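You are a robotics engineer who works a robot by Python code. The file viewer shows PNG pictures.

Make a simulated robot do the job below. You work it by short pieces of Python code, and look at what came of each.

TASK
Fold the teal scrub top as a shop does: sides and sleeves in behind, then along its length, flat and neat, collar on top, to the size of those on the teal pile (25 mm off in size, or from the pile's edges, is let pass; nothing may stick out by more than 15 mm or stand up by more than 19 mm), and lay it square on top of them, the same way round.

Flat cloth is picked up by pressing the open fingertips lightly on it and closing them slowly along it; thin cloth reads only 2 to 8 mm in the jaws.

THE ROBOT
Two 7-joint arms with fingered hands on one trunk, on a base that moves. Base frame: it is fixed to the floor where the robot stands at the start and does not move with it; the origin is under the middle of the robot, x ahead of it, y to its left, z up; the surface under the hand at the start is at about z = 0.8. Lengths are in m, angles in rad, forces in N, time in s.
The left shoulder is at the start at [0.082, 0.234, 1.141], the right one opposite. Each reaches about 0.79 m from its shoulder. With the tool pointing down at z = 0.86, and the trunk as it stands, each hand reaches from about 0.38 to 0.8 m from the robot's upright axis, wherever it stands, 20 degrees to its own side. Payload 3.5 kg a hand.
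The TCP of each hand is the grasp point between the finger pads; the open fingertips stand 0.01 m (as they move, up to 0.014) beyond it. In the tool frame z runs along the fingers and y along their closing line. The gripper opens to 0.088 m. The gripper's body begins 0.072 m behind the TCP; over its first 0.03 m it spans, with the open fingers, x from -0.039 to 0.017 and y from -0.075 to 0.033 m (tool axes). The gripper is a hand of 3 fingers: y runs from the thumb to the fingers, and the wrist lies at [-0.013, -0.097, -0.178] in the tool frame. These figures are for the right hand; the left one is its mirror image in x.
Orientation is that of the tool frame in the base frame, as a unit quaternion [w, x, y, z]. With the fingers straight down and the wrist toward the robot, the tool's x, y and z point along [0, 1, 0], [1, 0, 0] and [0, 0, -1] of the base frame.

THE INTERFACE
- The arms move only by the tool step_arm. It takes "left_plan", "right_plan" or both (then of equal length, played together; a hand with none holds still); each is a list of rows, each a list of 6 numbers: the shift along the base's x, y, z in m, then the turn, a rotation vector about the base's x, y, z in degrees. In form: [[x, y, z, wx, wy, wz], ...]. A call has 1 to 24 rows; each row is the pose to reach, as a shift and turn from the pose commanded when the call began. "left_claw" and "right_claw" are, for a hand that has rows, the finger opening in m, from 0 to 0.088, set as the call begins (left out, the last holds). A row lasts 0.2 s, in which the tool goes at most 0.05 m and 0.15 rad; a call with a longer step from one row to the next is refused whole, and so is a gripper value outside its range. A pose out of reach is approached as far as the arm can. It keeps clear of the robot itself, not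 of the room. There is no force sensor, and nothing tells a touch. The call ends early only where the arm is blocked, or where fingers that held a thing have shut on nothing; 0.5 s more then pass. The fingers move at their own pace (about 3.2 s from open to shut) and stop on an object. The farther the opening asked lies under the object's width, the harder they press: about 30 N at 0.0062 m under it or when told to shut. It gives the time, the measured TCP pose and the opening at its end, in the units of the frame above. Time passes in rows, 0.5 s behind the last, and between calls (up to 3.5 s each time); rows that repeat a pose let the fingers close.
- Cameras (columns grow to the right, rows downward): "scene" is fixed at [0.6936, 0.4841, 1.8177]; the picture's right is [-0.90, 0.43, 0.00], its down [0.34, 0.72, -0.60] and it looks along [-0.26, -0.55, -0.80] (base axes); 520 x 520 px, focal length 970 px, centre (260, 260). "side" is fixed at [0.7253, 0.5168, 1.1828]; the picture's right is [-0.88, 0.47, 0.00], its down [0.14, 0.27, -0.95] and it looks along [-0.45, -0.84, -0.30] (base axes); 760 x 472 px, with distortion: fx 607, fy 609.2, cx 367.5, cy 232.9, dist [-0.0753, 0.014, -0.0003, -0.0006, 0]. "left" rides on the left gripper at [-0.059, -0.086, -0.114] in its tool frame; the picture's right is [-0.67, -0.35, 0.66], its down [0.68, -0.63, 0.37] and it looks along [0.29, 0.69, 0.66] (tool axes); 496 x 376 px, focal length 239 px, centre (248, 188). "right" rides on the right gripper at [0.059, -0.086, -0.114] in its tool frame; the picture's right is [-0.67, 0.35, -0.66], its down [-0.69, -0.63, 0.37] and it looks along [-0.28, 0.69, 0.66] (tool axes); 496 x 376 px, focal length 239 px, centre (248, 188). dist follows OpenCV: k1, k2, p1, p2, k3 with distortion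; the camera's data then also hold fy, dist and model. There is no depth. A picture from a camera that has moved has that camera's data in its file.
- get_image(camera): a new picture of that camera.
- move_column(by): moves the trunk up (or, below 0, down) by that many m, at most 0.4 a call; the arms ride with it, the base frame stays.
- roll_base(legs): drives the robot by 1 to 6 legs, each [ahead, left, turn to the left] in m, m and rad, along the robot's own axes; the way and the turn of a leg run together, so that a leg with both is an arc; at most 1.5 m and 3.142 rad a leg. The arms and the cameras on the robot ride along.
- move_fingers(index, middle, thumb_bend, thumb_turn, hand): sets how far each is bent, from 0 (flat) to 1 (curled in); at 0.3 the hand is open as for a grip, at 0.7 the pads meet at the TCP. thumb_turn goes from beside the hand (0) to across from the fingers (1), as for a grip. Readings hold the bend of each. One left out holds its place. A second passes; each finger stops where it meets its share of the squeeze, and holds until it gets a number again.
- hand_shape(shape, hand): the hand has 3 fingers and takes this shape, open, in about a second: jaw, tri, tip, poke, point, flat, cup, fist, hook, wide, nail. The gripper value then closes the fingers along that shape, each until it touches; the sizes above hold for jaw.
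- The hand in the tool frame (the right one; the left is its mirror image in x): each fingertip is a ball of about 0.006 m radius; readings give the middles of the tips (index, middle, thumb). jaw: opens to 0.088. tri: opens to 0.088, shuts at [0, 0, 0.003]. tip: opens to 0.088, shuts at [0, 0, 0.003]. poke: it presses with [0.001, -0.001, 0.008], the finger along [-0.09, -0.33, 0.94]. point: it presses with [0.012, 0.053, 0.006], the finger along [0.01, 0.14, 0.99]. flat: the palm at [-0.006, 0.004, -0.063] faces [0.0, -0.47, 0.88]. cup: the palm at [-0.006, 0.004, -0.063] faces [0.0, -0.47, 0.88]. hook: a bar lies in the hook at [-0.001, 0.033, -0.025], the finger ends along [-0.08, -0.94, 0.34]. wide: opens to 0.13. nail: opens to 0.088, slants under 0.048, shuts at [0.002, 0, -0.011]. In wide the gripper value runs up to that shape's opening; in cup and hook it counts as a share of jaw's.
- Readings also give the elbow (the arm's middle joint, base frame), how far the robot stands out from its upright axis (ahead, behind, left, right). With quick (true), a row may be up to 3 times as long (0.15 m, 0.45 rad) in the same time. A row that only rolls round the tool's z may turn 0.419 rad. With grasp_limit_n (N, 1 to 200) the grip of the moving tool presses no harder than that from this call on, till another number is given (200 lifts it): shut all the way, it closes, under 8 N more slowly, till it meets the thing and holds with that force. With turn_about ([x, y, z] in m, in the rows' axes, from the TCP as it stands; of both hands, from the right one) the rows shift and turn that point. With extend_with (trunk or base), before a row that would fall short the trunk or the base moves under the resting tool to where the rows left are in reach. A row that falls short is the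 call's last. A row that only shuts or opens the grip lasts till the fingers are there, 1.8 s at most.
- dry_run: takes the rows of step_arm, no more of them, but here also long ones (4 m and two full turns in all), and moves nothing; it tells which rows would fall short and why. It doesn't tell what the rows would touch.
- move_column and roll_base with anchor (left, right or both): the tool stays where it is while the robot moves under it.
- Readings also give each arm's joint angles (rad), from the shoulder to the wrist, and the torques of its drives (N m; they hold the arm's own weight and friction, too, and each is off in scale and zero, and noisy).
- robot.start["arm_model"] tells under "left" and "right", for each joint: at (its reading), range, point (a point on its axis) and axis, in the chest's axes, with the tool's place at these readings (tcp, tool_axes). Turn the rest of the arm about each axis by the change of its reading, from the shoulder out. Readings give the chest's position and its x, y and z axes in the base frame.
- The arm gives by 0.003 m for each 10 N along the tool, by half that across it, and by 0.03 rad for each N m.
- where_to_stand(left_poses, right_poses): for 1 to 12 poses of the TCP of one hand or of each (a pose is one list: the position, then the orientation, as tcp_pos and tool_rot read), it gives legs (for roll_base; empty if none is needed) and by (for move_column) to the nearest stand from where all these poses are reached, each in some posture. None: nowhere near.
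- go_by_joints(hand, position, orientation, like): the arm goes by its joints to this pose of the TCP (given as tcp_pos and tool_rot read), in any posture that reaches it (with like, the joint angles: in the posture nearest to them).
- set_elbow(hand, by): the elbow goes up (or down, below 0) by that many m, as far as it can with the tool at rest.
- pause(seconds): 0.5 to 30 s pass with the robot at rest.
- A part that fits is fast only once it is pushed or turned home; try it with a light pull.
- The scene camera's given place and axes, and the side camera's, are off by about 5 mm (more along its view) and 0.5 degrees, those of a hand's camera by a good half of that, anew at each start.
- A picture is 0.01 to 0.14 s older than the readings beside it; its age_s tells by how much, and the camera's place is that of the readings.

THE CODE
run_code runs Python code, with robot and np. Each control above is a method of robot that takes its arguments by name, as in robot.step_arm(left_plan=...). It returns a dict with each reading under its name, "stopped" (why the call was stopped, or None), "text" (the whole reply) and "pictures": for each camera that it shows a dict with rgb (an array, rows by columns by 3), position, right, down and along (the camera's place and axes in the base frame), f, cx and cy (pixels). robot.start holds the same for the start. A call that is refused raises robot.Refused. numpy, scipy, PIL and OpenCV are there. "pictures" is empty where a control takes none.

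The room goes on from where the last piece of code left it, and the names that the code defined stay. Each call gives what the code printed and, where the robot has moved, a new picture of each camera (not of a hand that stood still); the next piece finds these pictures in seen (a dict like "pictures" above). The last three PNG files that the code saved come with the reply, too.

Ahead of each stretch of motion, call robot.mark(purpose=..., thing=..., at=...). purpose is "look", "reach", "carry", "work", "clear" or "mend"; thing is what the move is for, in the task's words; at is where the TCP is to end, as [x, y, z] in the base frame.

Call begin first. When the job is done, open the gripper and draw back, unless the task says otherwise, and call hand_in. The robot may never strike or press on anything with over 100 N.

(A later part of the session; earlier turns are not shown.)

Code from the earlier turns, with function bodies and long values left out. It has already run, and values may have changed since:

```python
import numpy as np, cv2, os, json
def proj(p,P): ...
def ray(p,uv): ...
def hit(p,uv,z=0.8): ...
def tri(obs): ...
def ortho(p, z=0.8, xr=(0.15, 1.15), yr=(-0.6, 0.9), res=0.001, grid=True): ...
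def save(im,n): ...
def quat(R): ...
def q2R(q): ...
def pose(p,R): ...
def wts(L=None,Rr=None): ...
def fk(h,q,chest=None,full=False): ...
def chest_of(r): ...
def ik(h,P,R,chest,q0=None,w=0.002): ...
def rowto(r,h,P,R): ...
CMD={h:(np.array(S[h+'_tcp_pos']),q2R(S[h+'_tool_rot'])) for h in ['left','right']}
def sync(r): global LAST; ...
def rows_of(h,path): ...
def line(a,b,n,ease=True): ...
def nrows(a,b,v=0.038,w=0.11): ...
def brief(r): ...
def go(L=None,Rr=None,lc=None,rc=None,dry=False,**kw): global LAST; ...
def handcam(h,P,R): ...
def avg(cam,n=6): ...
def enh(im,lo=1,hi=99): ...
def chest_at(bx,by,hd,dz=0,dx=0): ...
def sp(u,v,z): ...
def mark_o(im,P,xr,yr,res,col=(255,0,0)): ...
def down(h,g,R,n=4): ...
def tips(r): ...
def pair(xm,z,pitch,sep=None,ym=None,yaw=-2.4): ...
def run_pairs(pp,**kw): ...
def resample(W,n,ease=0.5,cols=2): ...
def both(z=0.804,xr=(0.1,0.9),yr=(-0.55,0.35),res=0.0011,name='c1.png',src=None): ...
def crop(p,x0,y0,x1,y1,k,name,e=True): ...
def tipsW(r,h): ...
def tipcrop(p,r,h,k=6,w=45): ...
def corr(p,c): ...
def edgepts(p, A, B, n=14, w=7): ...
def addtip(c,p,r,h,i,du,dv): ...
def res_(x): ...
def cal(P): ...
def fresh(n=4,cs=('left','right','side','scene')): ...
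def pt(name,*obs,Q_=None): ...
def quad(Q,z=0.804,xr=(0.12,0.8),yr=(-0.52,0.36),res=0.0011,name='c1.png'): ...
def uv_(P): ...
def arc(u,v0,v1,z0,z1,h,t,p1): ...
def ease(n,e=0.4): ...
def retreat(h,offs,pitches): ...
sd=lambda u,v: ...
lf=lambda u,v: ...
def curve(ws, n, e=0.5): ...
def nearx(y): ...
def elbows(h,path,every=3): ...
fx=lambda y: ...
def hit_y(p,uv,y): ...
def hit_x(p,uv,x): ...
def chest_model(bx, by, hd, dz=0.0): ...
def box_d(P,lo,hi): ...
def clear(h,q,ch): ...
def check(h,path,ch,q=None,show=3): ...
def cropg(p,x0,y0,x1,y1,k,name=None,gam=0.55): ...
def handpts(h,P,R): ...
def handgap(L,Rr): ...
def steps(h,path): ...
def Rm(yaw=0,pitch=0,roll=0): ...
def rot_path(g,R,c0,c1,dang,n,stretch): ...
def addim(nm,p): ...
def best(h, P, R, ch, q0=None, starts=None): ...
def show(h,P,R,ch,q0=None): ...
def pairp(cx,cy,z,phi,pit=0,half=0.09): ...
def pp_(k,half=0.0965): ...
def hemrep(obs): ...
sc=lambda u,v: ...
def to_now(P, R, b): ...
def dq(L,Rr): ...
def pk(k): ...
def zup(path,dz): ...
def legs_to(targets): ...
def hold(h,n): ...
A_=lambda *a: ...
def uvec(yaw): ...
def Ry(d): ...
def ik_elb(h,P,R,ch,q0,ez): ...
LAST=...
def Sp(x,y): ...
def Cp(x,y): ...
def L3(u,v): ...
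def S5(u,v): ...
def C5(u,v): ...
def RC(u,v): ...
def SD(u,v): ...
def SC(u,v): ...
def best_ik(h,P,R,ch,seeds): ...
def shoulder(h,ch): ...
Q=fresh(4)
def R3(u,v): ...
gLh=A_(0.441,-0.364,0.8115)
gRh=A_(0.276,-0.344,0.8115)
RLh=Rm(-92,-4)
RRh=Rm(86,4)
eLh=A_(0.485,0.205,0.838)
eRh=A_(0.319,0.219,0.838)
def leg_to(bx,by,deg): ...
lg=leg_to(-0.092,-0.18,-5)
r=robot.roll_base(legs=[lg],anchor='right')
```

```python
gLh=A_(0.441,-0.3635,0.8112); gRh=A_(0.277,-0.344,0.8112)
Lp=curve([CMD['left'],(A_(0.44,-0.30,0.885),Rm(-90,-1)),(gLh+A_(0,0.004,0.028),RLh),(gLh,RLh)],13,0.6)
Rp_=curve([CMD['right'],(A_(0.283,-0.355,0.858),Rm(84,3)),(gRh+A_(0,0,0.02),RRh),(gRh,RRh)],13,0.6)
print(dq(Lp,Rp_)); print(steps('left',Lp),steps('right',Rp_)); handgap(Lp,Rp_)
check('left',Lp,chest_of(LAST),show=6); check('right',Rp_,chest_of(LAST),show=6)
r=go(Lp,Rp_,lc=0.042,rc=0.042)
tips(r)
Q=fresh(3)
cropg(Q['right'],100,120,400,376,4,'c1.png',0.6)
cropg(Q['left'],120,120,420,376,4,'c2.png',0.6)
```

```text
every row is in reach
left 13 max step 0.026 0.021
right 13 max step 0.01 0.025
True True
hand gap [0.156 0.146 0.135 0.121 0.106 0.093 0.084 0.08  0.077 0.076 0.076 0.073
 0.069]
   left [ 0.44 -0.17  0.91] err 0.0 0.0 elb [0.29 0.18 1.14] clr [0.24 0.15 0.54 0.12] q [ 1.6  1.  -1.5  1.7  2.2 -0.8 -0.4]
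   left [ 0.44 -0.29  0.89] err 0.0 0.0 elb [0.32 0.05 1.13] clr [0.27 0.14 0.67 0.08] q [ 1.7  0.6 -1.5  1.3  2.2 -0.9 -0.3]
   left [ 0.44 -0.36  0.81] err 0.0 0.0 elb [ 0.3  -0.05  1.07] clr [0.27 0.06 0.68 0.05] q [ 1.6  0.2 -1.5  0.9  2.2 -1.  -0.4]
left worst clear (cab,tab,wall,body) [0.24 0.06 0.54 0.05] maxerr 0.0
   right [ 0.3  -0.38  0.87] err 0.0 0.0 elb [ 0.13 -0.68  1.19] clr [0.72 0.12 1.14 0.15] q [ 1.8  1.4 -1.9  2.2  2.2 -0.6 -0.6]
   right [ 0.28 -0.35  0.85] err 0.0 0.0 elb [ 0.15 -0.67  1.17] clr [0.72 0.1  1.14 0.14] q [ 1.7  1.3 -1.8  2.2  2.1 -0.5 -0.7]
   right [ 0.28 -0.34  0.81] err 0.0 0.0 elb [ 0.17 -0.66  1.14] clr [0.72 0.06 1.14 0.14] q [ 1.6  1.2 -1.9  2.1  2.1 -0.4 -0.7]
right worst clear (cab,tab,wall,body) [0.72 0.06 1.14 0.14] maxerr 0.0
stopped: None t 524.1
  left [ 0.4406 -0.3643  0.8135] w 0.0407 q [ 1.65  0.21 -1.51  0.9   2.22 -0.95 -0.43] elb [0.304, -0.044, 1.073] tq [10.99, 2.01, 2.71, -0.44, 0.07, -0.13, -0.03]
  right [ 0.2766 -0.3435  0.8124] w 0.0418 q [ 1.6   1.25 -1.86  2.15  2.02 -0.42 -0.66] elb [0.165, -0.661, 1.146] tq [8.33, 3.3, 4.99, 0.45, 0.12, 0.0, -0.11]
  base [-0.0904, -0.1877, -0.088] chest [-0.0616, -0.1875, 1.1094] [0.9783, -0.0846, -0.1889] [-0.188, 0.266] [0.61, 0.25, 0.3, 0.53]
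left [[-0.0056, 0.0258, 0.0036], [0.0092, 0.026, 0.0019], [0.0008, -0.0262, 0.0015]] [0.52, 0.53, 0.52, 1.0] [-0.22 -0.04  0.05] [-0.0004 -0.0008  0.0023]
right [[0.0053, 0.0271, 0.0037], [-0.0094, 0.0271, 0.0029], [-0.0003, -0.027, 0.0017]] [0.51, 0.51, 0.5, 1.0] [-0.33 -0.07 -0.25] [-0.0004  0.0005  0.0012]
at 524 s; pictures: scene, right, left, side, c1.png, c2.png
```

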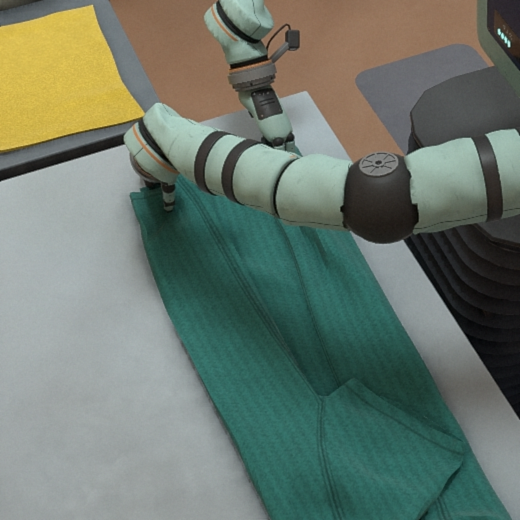

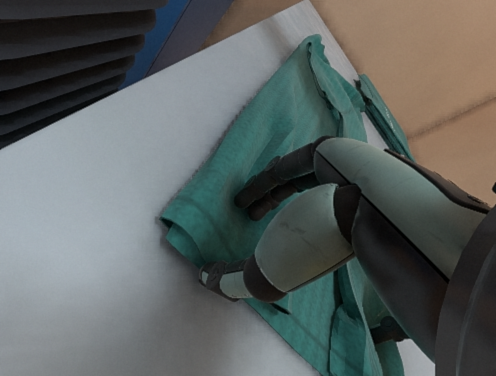

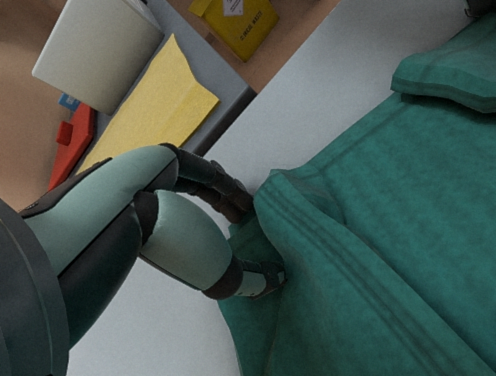

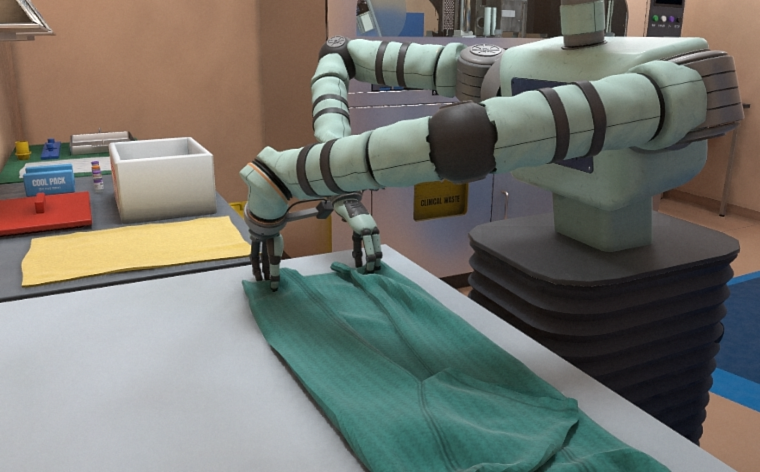

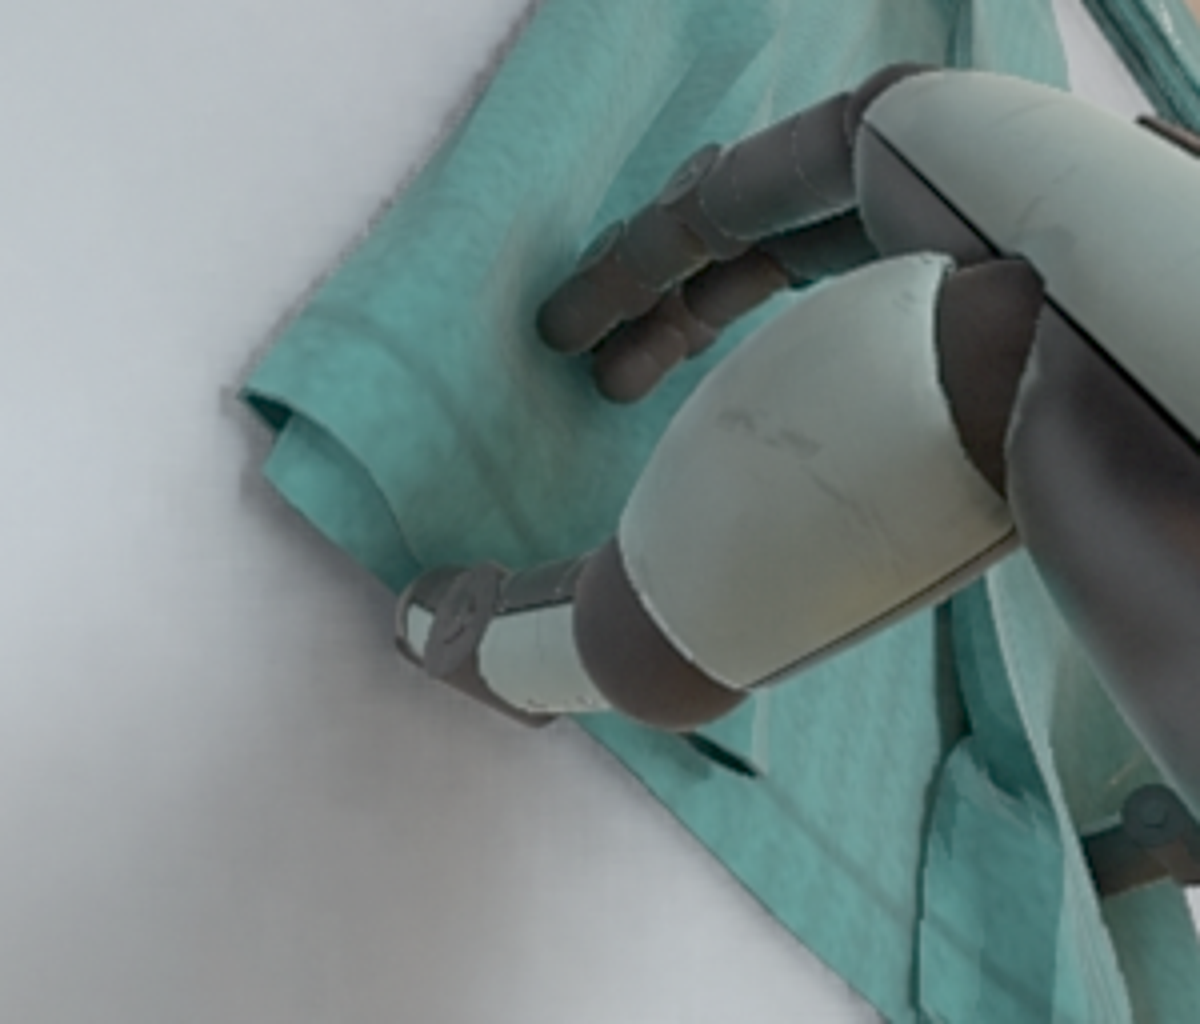

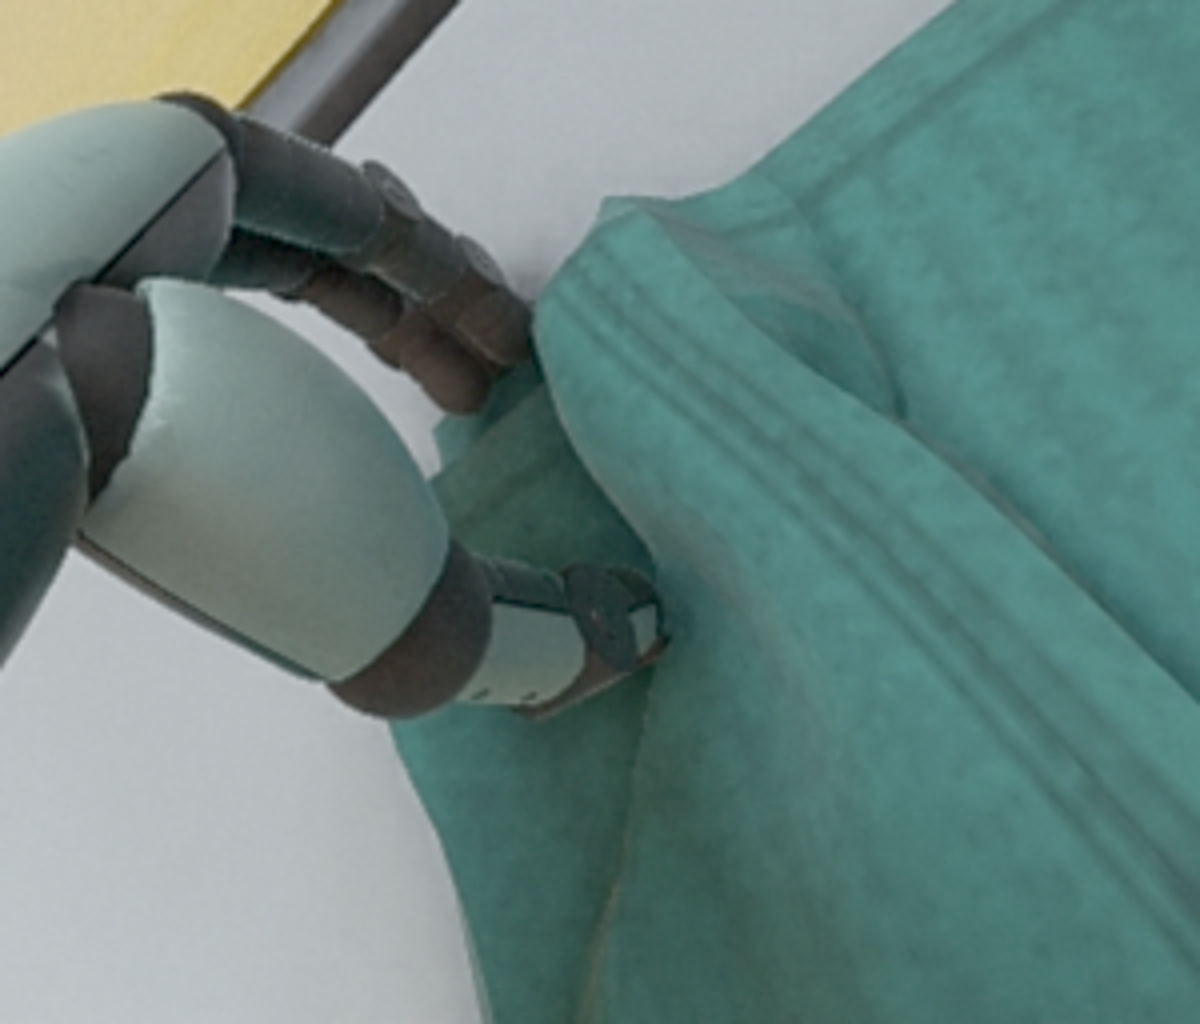

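```python
cl=[(gLh+A_(0,0,0.0008),RLh)]*9; cr=[(gRh+A_(0,0,0.0002),RRh)]*9
r=go(cl,cr,lc=0.0,rc=0.0)
tips(r)
Q=fresh(3)
cropg(Q['right'],100,120,400,376,4,'c1.png',0.6)
cropg(Q['left'],120,120,420,376,4,'c2.png',0.6)
cropg(Q['side'],225,215,425,335,7,'c3.png',0.6)
```

```text
stopped: None t 528.4
  left [ 0.4404 -0.3636  0.814 ] w 0.0 q [ 1.66  0.21 -1.51  0.91  2.22 -0.96 -0.42] elb [0.305, -0.044, 1.074] tq [11.69, 2.92, 2.58, -0.41, 0.08, -0.07, -0.03]
  right [ 0.2769 -0.3433  0.8136] w 0.0 q [ 1.6   1.25 -1.85  2.15  2.03 -0.43 -0.67] elb [0.164, -0.662, 1.146] tq [7.96, 4.35, 3.41, 0.31, -0.18, -0.34, -0.07]
  base [-0.0904, -0.1877, -0.086] chest [-0.0616, -0.1873, 1.1092] [0.9783, -0.0846, -0.1891] [-0.188, 0.266] [0.61, 0.25, 0.3, 0.53]
left [[-0.0058, -0.0006, 0.0027], [0.009, -0.0001, 0.0027], [-0.0003, -0.0145, 0.003]] [0.71, 0.72, 0.64, 1.0] [ 0.01 -0.05  0.05] [-0.0006 -0.0001  0.002 ]
right [[0.0051, 0.0036, 0.0034], [-0.0077, 0.0036, 0.0032], [0.0004, -0.0109, 0.0029]] [0.69, 0.71, 0.68, 1.0] [-0.1  -0.08 -0.25] [-0.0001  0.0007  0.0022]
at 532 s; pictures: scene, right, left, side, c1.png, c2.png, c3.png
```

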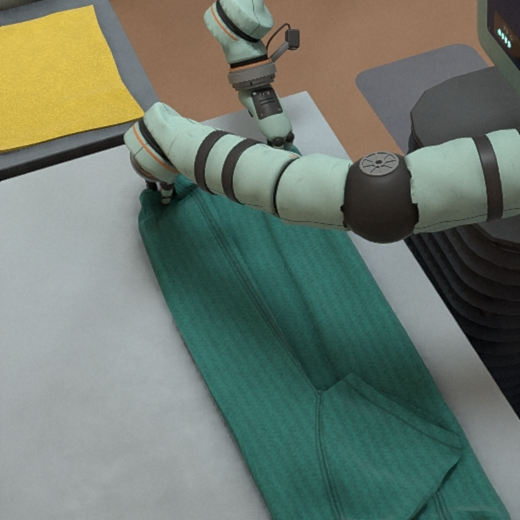

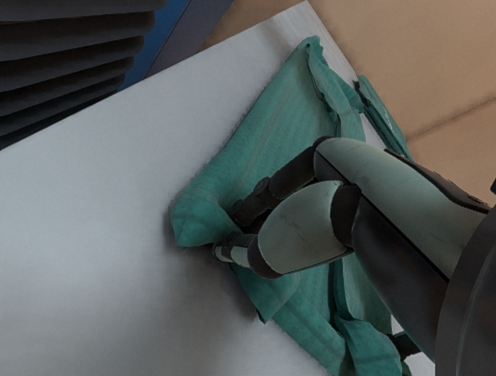

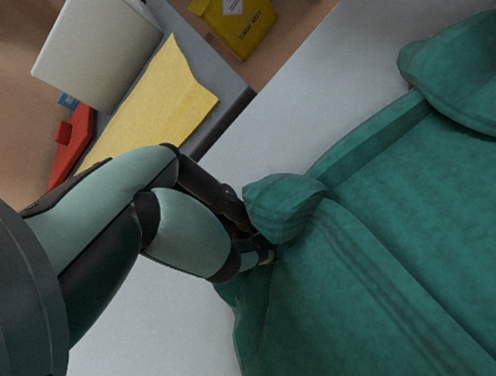

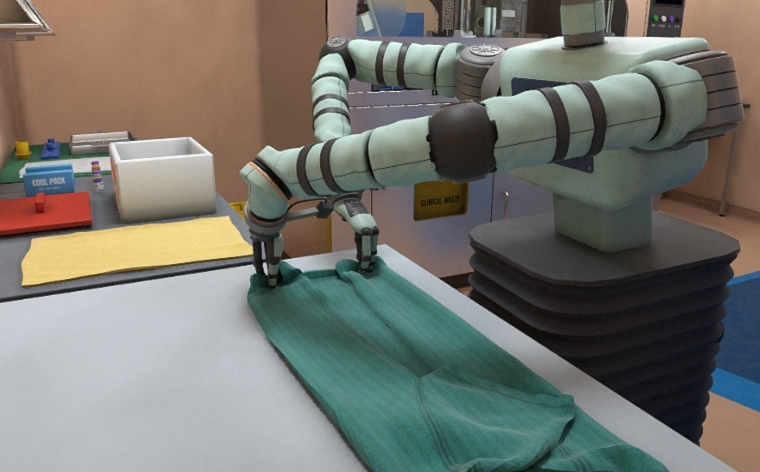

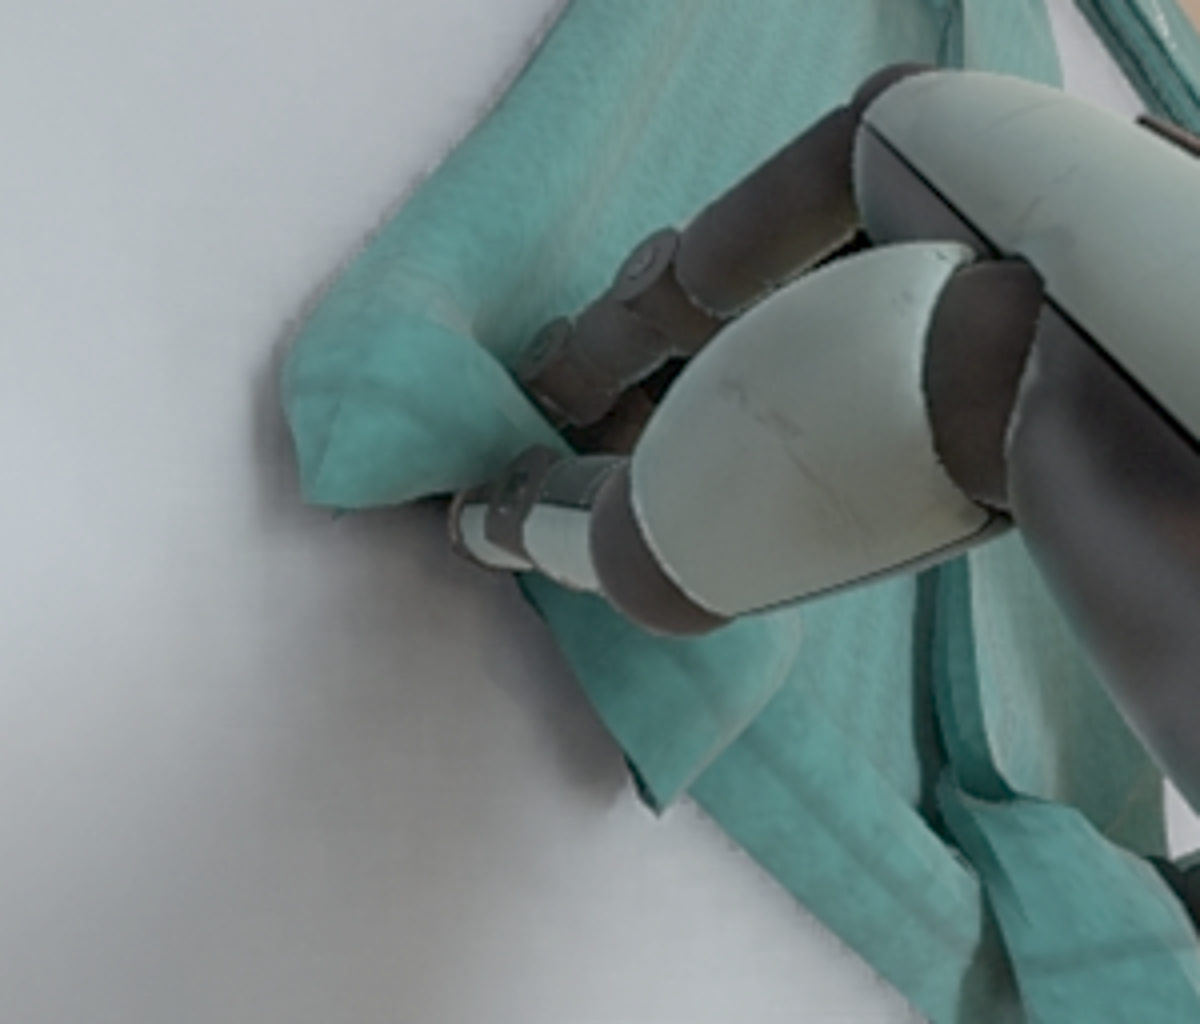

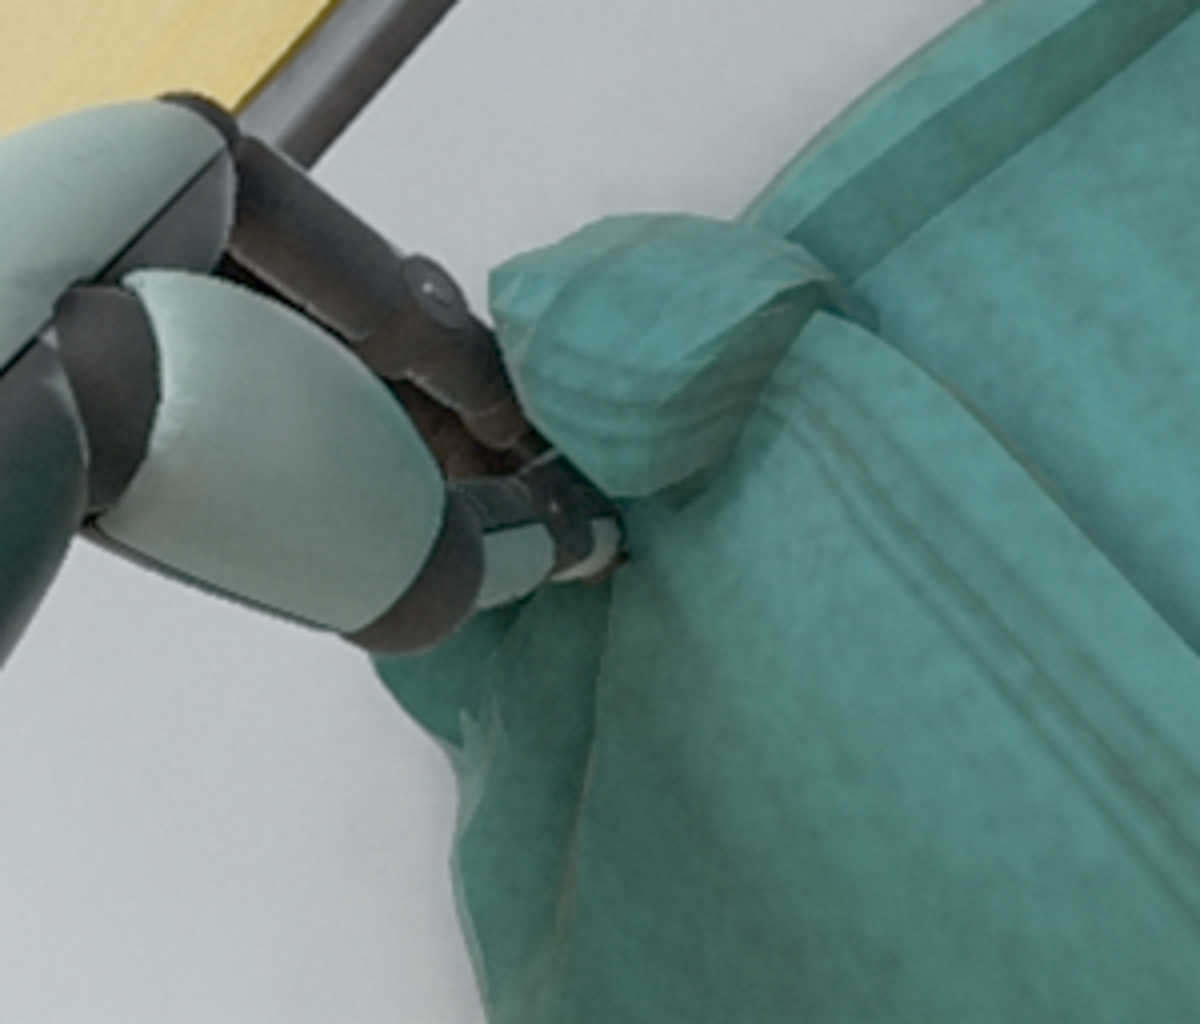

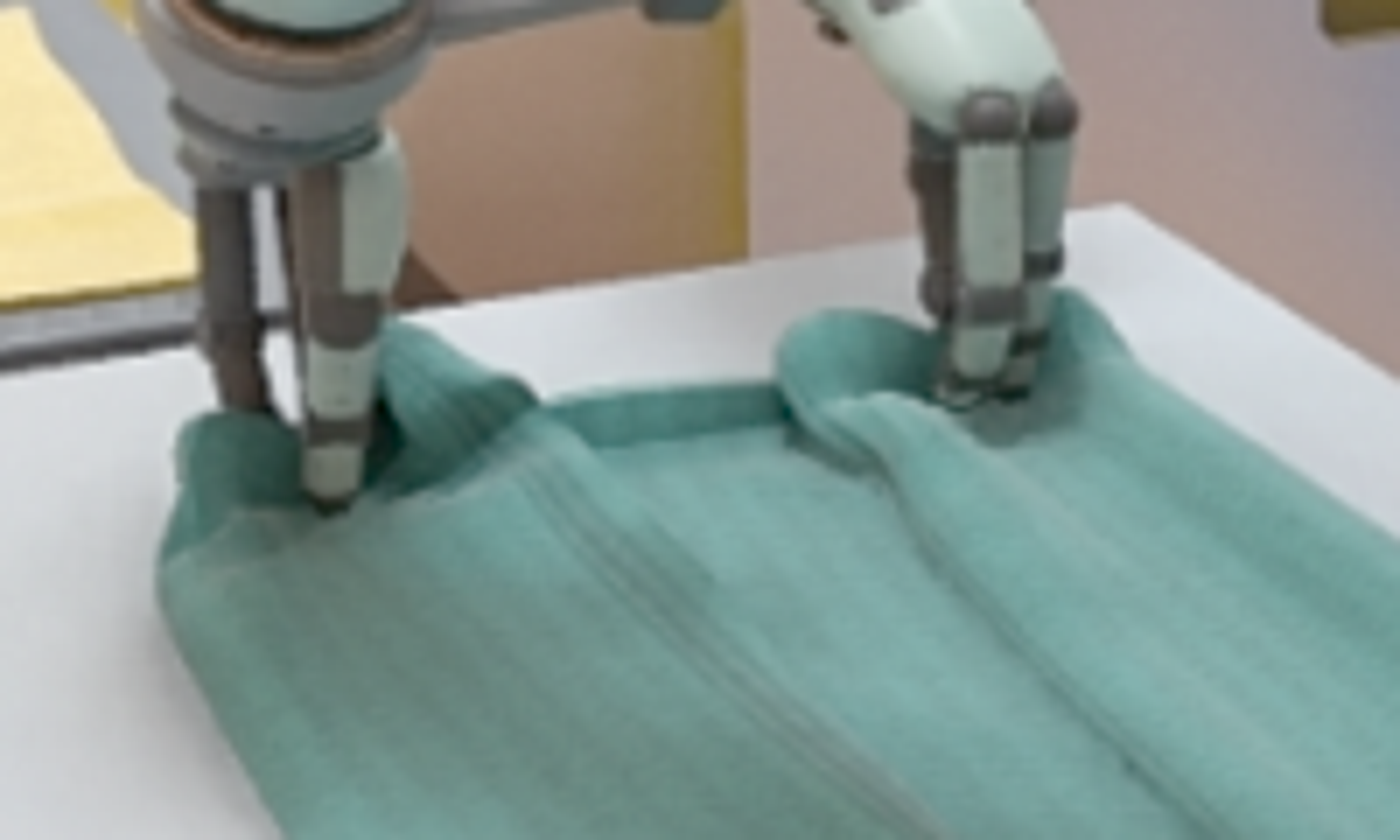

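```python
robot.mark(purpose='work',thing='scrub top (fold the hem up to the shoulders)',at=[0.485,0.20,0.836])
Lk=[CMD['left'],(A_(0.444,-0.335,0.855),Rm(-92,-1)),(A_(0.449,-0.27,0.925),Rm(-93,3)),(A_(0.455,-0.177,1.01),Rm(-94,8))]
Rk=[CMD['right'],(A_(0.279,-0.316,0.855),Rm(86,3)),(A_(0.283,-0.253,0.925),Rm(85,2)),(A_(0.289,-0.160,1.01),Rm(84,0))]
L1=curve(Lk,14,0.5); R1=curve(Rk,14,0.5)
print(dq(L1,R1)); print(steps('left',L1),steps('right',R1)); handgap(L1,R1)
print([np.round(a[0],3) for a in L1][:7])
r=go(L1[:6],R1[:6])
tips(r)
Q=fresh(3)
cropg(Q['right'],100,100,400,376,4,'c1.png',0.6)
cropg(Q['left'],120,60,496,376,3,'c2.png',0.6)
cropg(Q['side'],215,160,445,345,6,'c3.png',0.6)
```

```text
every row is in reach
left 14 max step 0.024 0.019
right 14 max step 0.024 0.007
True True
hand gap [0.07  0.071 0.071 0.072 0.073 0.074 0.075 0.076 0.077 0.077 0.077 0.077
 0.077 0.077]
[array([ 0.442, -0.357,  0.822]), array([ 0.443, -0.349,  0.835]), array([ 0.444, -0.339,  0.85 ]), array([ 0.445, -0.326,  0.866]), array([ 0.446, -0.311,  0.883]), array([ 0.447, -0.295,  0.9  ]), array([ 0.448, -0.278,  0.918])]
stopped: None t 533.4
  left [ 0.4475 -0.2951  0.9004] w 0.0 q [ 1.71  0.58 -1.44  1.3   2.28 -0.96 -0.38] elb [0.32, 0.054, 1.123] tq [14.51, 3.28, 5.53, -0.47, 0.28, 0.17, 0.02]
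  right [ 0.2816 -0.2772  0.901 ] w 0.0 q [ 1.96  1.14 -1.89  2.23  2.02 -0.46 -0.27] elb [0.192, -0.616, 1.216] tq [9.68, 3.12, 5.73, -0.14, 0.06, 0.28, -0.06]
  base [-0.0904, -0.1877, -0.088] chest [-0.0598, -0.1877, 1.1091] [0.978, -0.0845, -0.1909] [-0.188, 0.266] [0.61, 0.25, 0.34, 0.48]
left [[-0.0069, 0.0012, 0.0027], [0.009, -0.0001, 0.0027], [0.0004, -0.0129, 0.0033]] [0.71, 0.72, 0.65, 1.0] [ 0.05 -0.05 -0.11] [ 0.0003 -0.0004  0.0001]
right [[0.0051, 0.0036, 0.0034], [-0.009, 0.0035, 0.0035], [0.0004, -0.0109, 0.0029]] [0.69, 0.71, 0.68, 1.0] [ 0.05  0.21 -0.06] [ 0.0001 -0.0003  0.0005]
at 534 s; pictures: scene, right, left, side, c1.png, c2.png, c3.png
```

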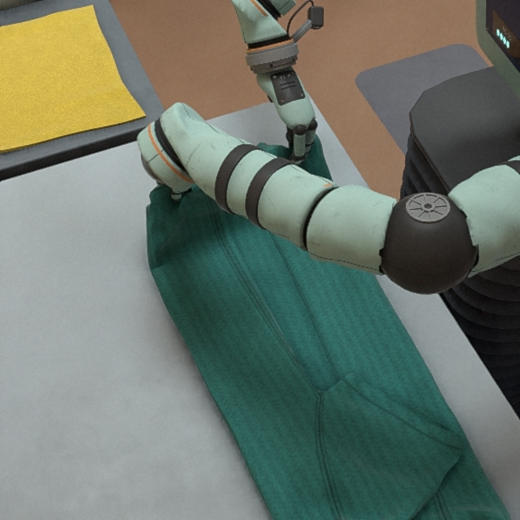

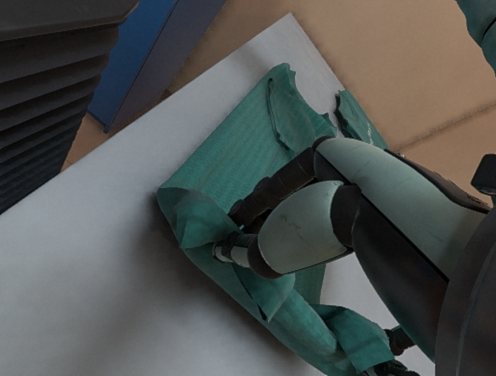

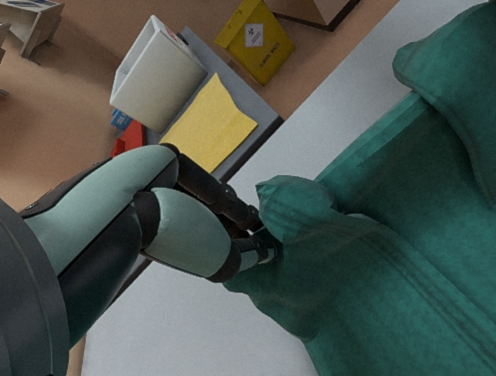

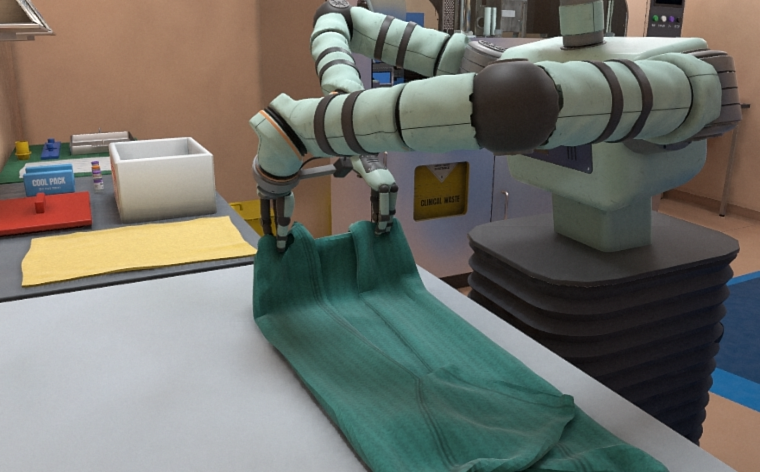

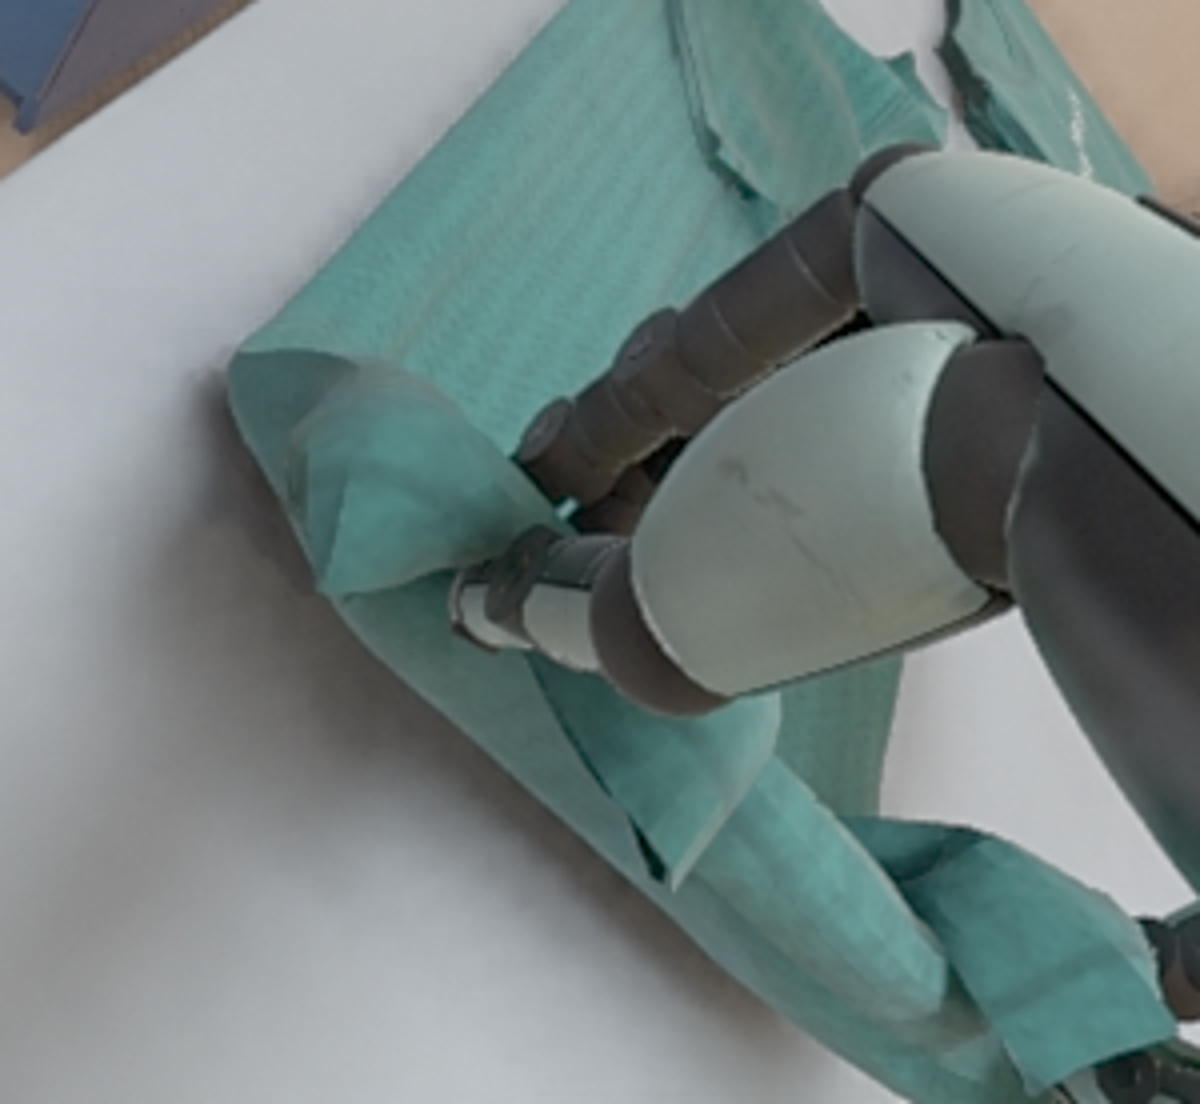

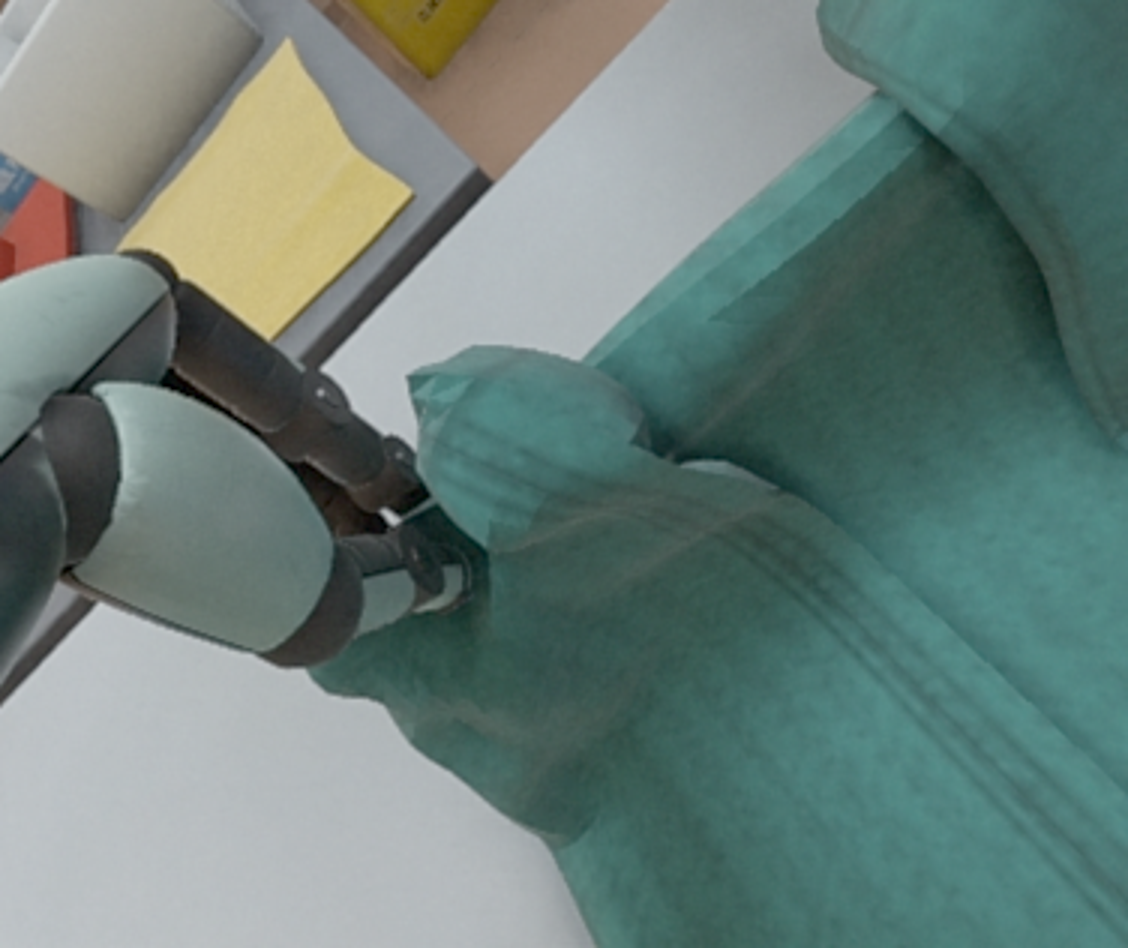

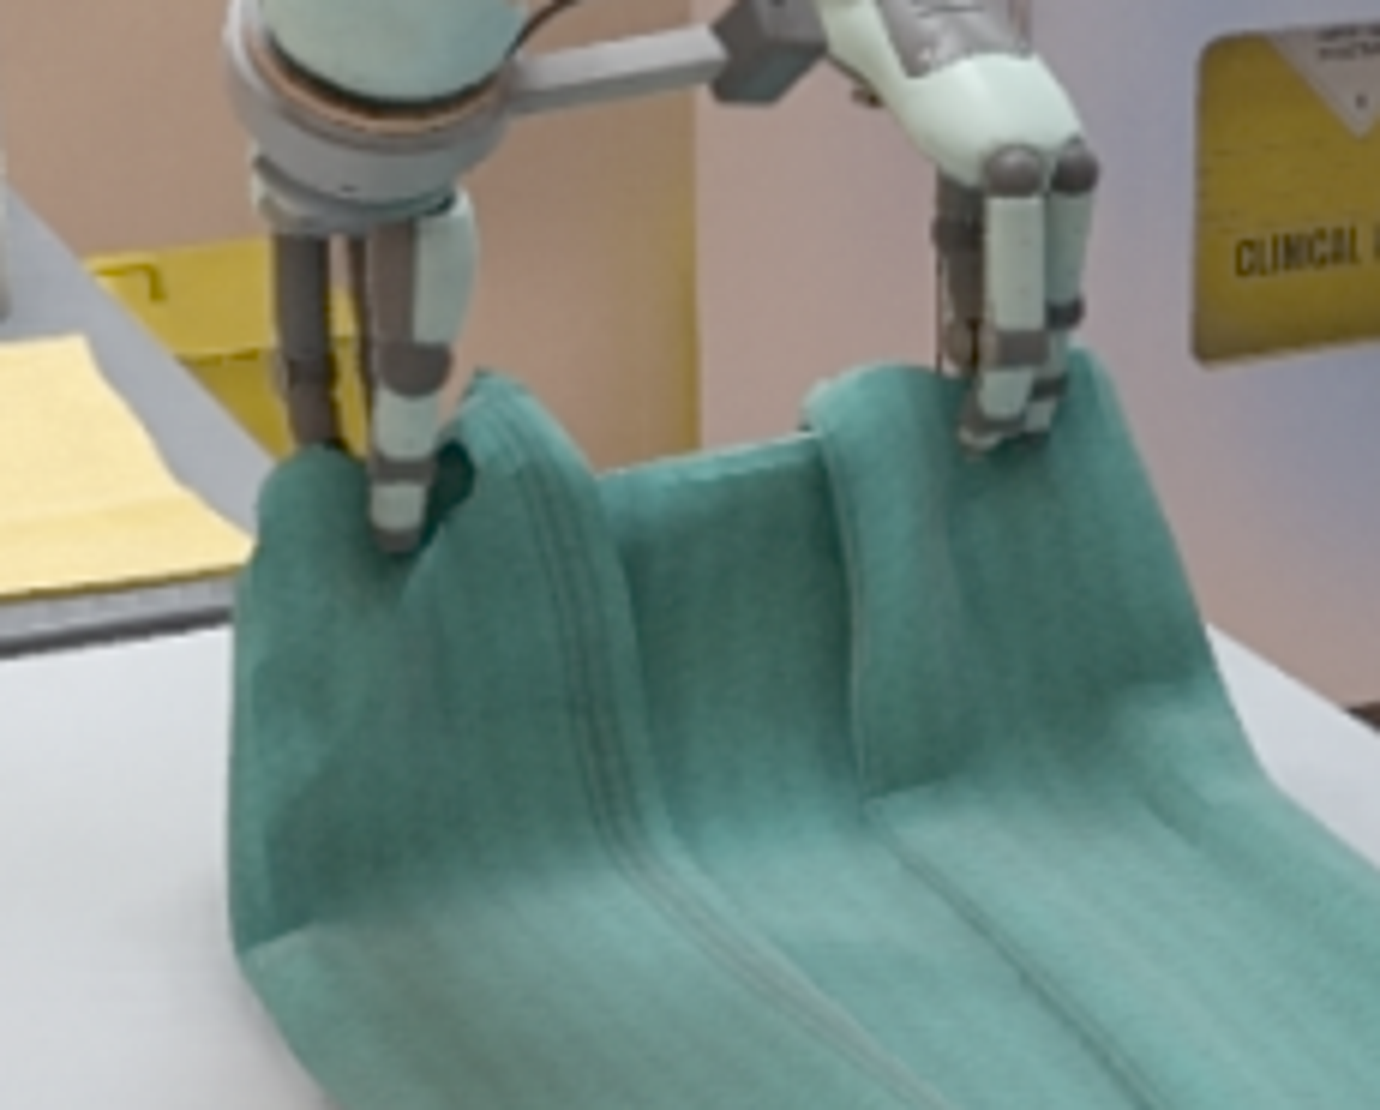

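```python
r=go(L1[6:],R1[6:])
lg=leg_to(-0.075,-0.008,-3); print(lg)
r=robot.roll_base(legs=[lg]); sync(r); brief(r)
Q=fresh(3)
cropg(Q['side'],215,60,660,472,3,'c3.png',0.6)
quad(Q,0.81,(0.15,0.6),(-0.3,0.38),0.0009,'c1.png')
```

```text
stopped: None t 536.4
  left [ 0.455  -0.1768  1.0105] w 0.0 q [ 1.71  0.98 -1.28  1.51  2.56 -1.17 -0.48] elb [0.291, 0.165, 1.164] tq [13.1, 3.19, 6.14, -0.95, 0.4, 0.23, 0.01]
  right [ 0.2892 -0.1598  1.0099] w 0.0 q [ 2.27  0.84 -1.76  2.04  2.28 -0.6   0.02] elb [0.213, -0.517, 1.291] tq [10.16, 4.17, 6.06, -1.98, 0.09, 0.22, -0.07]
  base [-0.0904, -0.1877, -0.086] chest [-0.06, -0.186, 1.1094] [0.9781, -0.0848, -0.1902] [-0.188, 0.266] [0.61, 0.25, 0.45, 0.37]
[0.002941580890718579, 0.18034318656524984, 0.0336401224401701]
stopped: None t 538.8
  left [0.4686 0.0176 1.01  ] w 0.0 q [ 1.7   0.98 -1.28  1.52  2.56 -1.16 -0.48] elb [0.292, 0.355, 1.163] tq [13.39, 3.11, 6.13, -0.95, 0.39, 0.21, 0.02]
  right [0.3026 0.0297 1.0096] w 0.0 q [ 2.28  0.84 -1.76  2.04  2.28 -0.6   0.02] elb [0.239, -0.329, 1.293] tq [10.42, 4.27, 5.75, -2.37, 0.06, 0.28, -0.08]
  base [-0.0787, -0.0101, -0.051] chest [-0.0454, -0.0092, 1.1094] [0.9804, -0.0511, -0.1901] [-0.189, 0.266] [0.61, 0.24, 0.45, 0.37]
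at 539 s; pictures: scene, right, left, side, c3.png, c1.png
```

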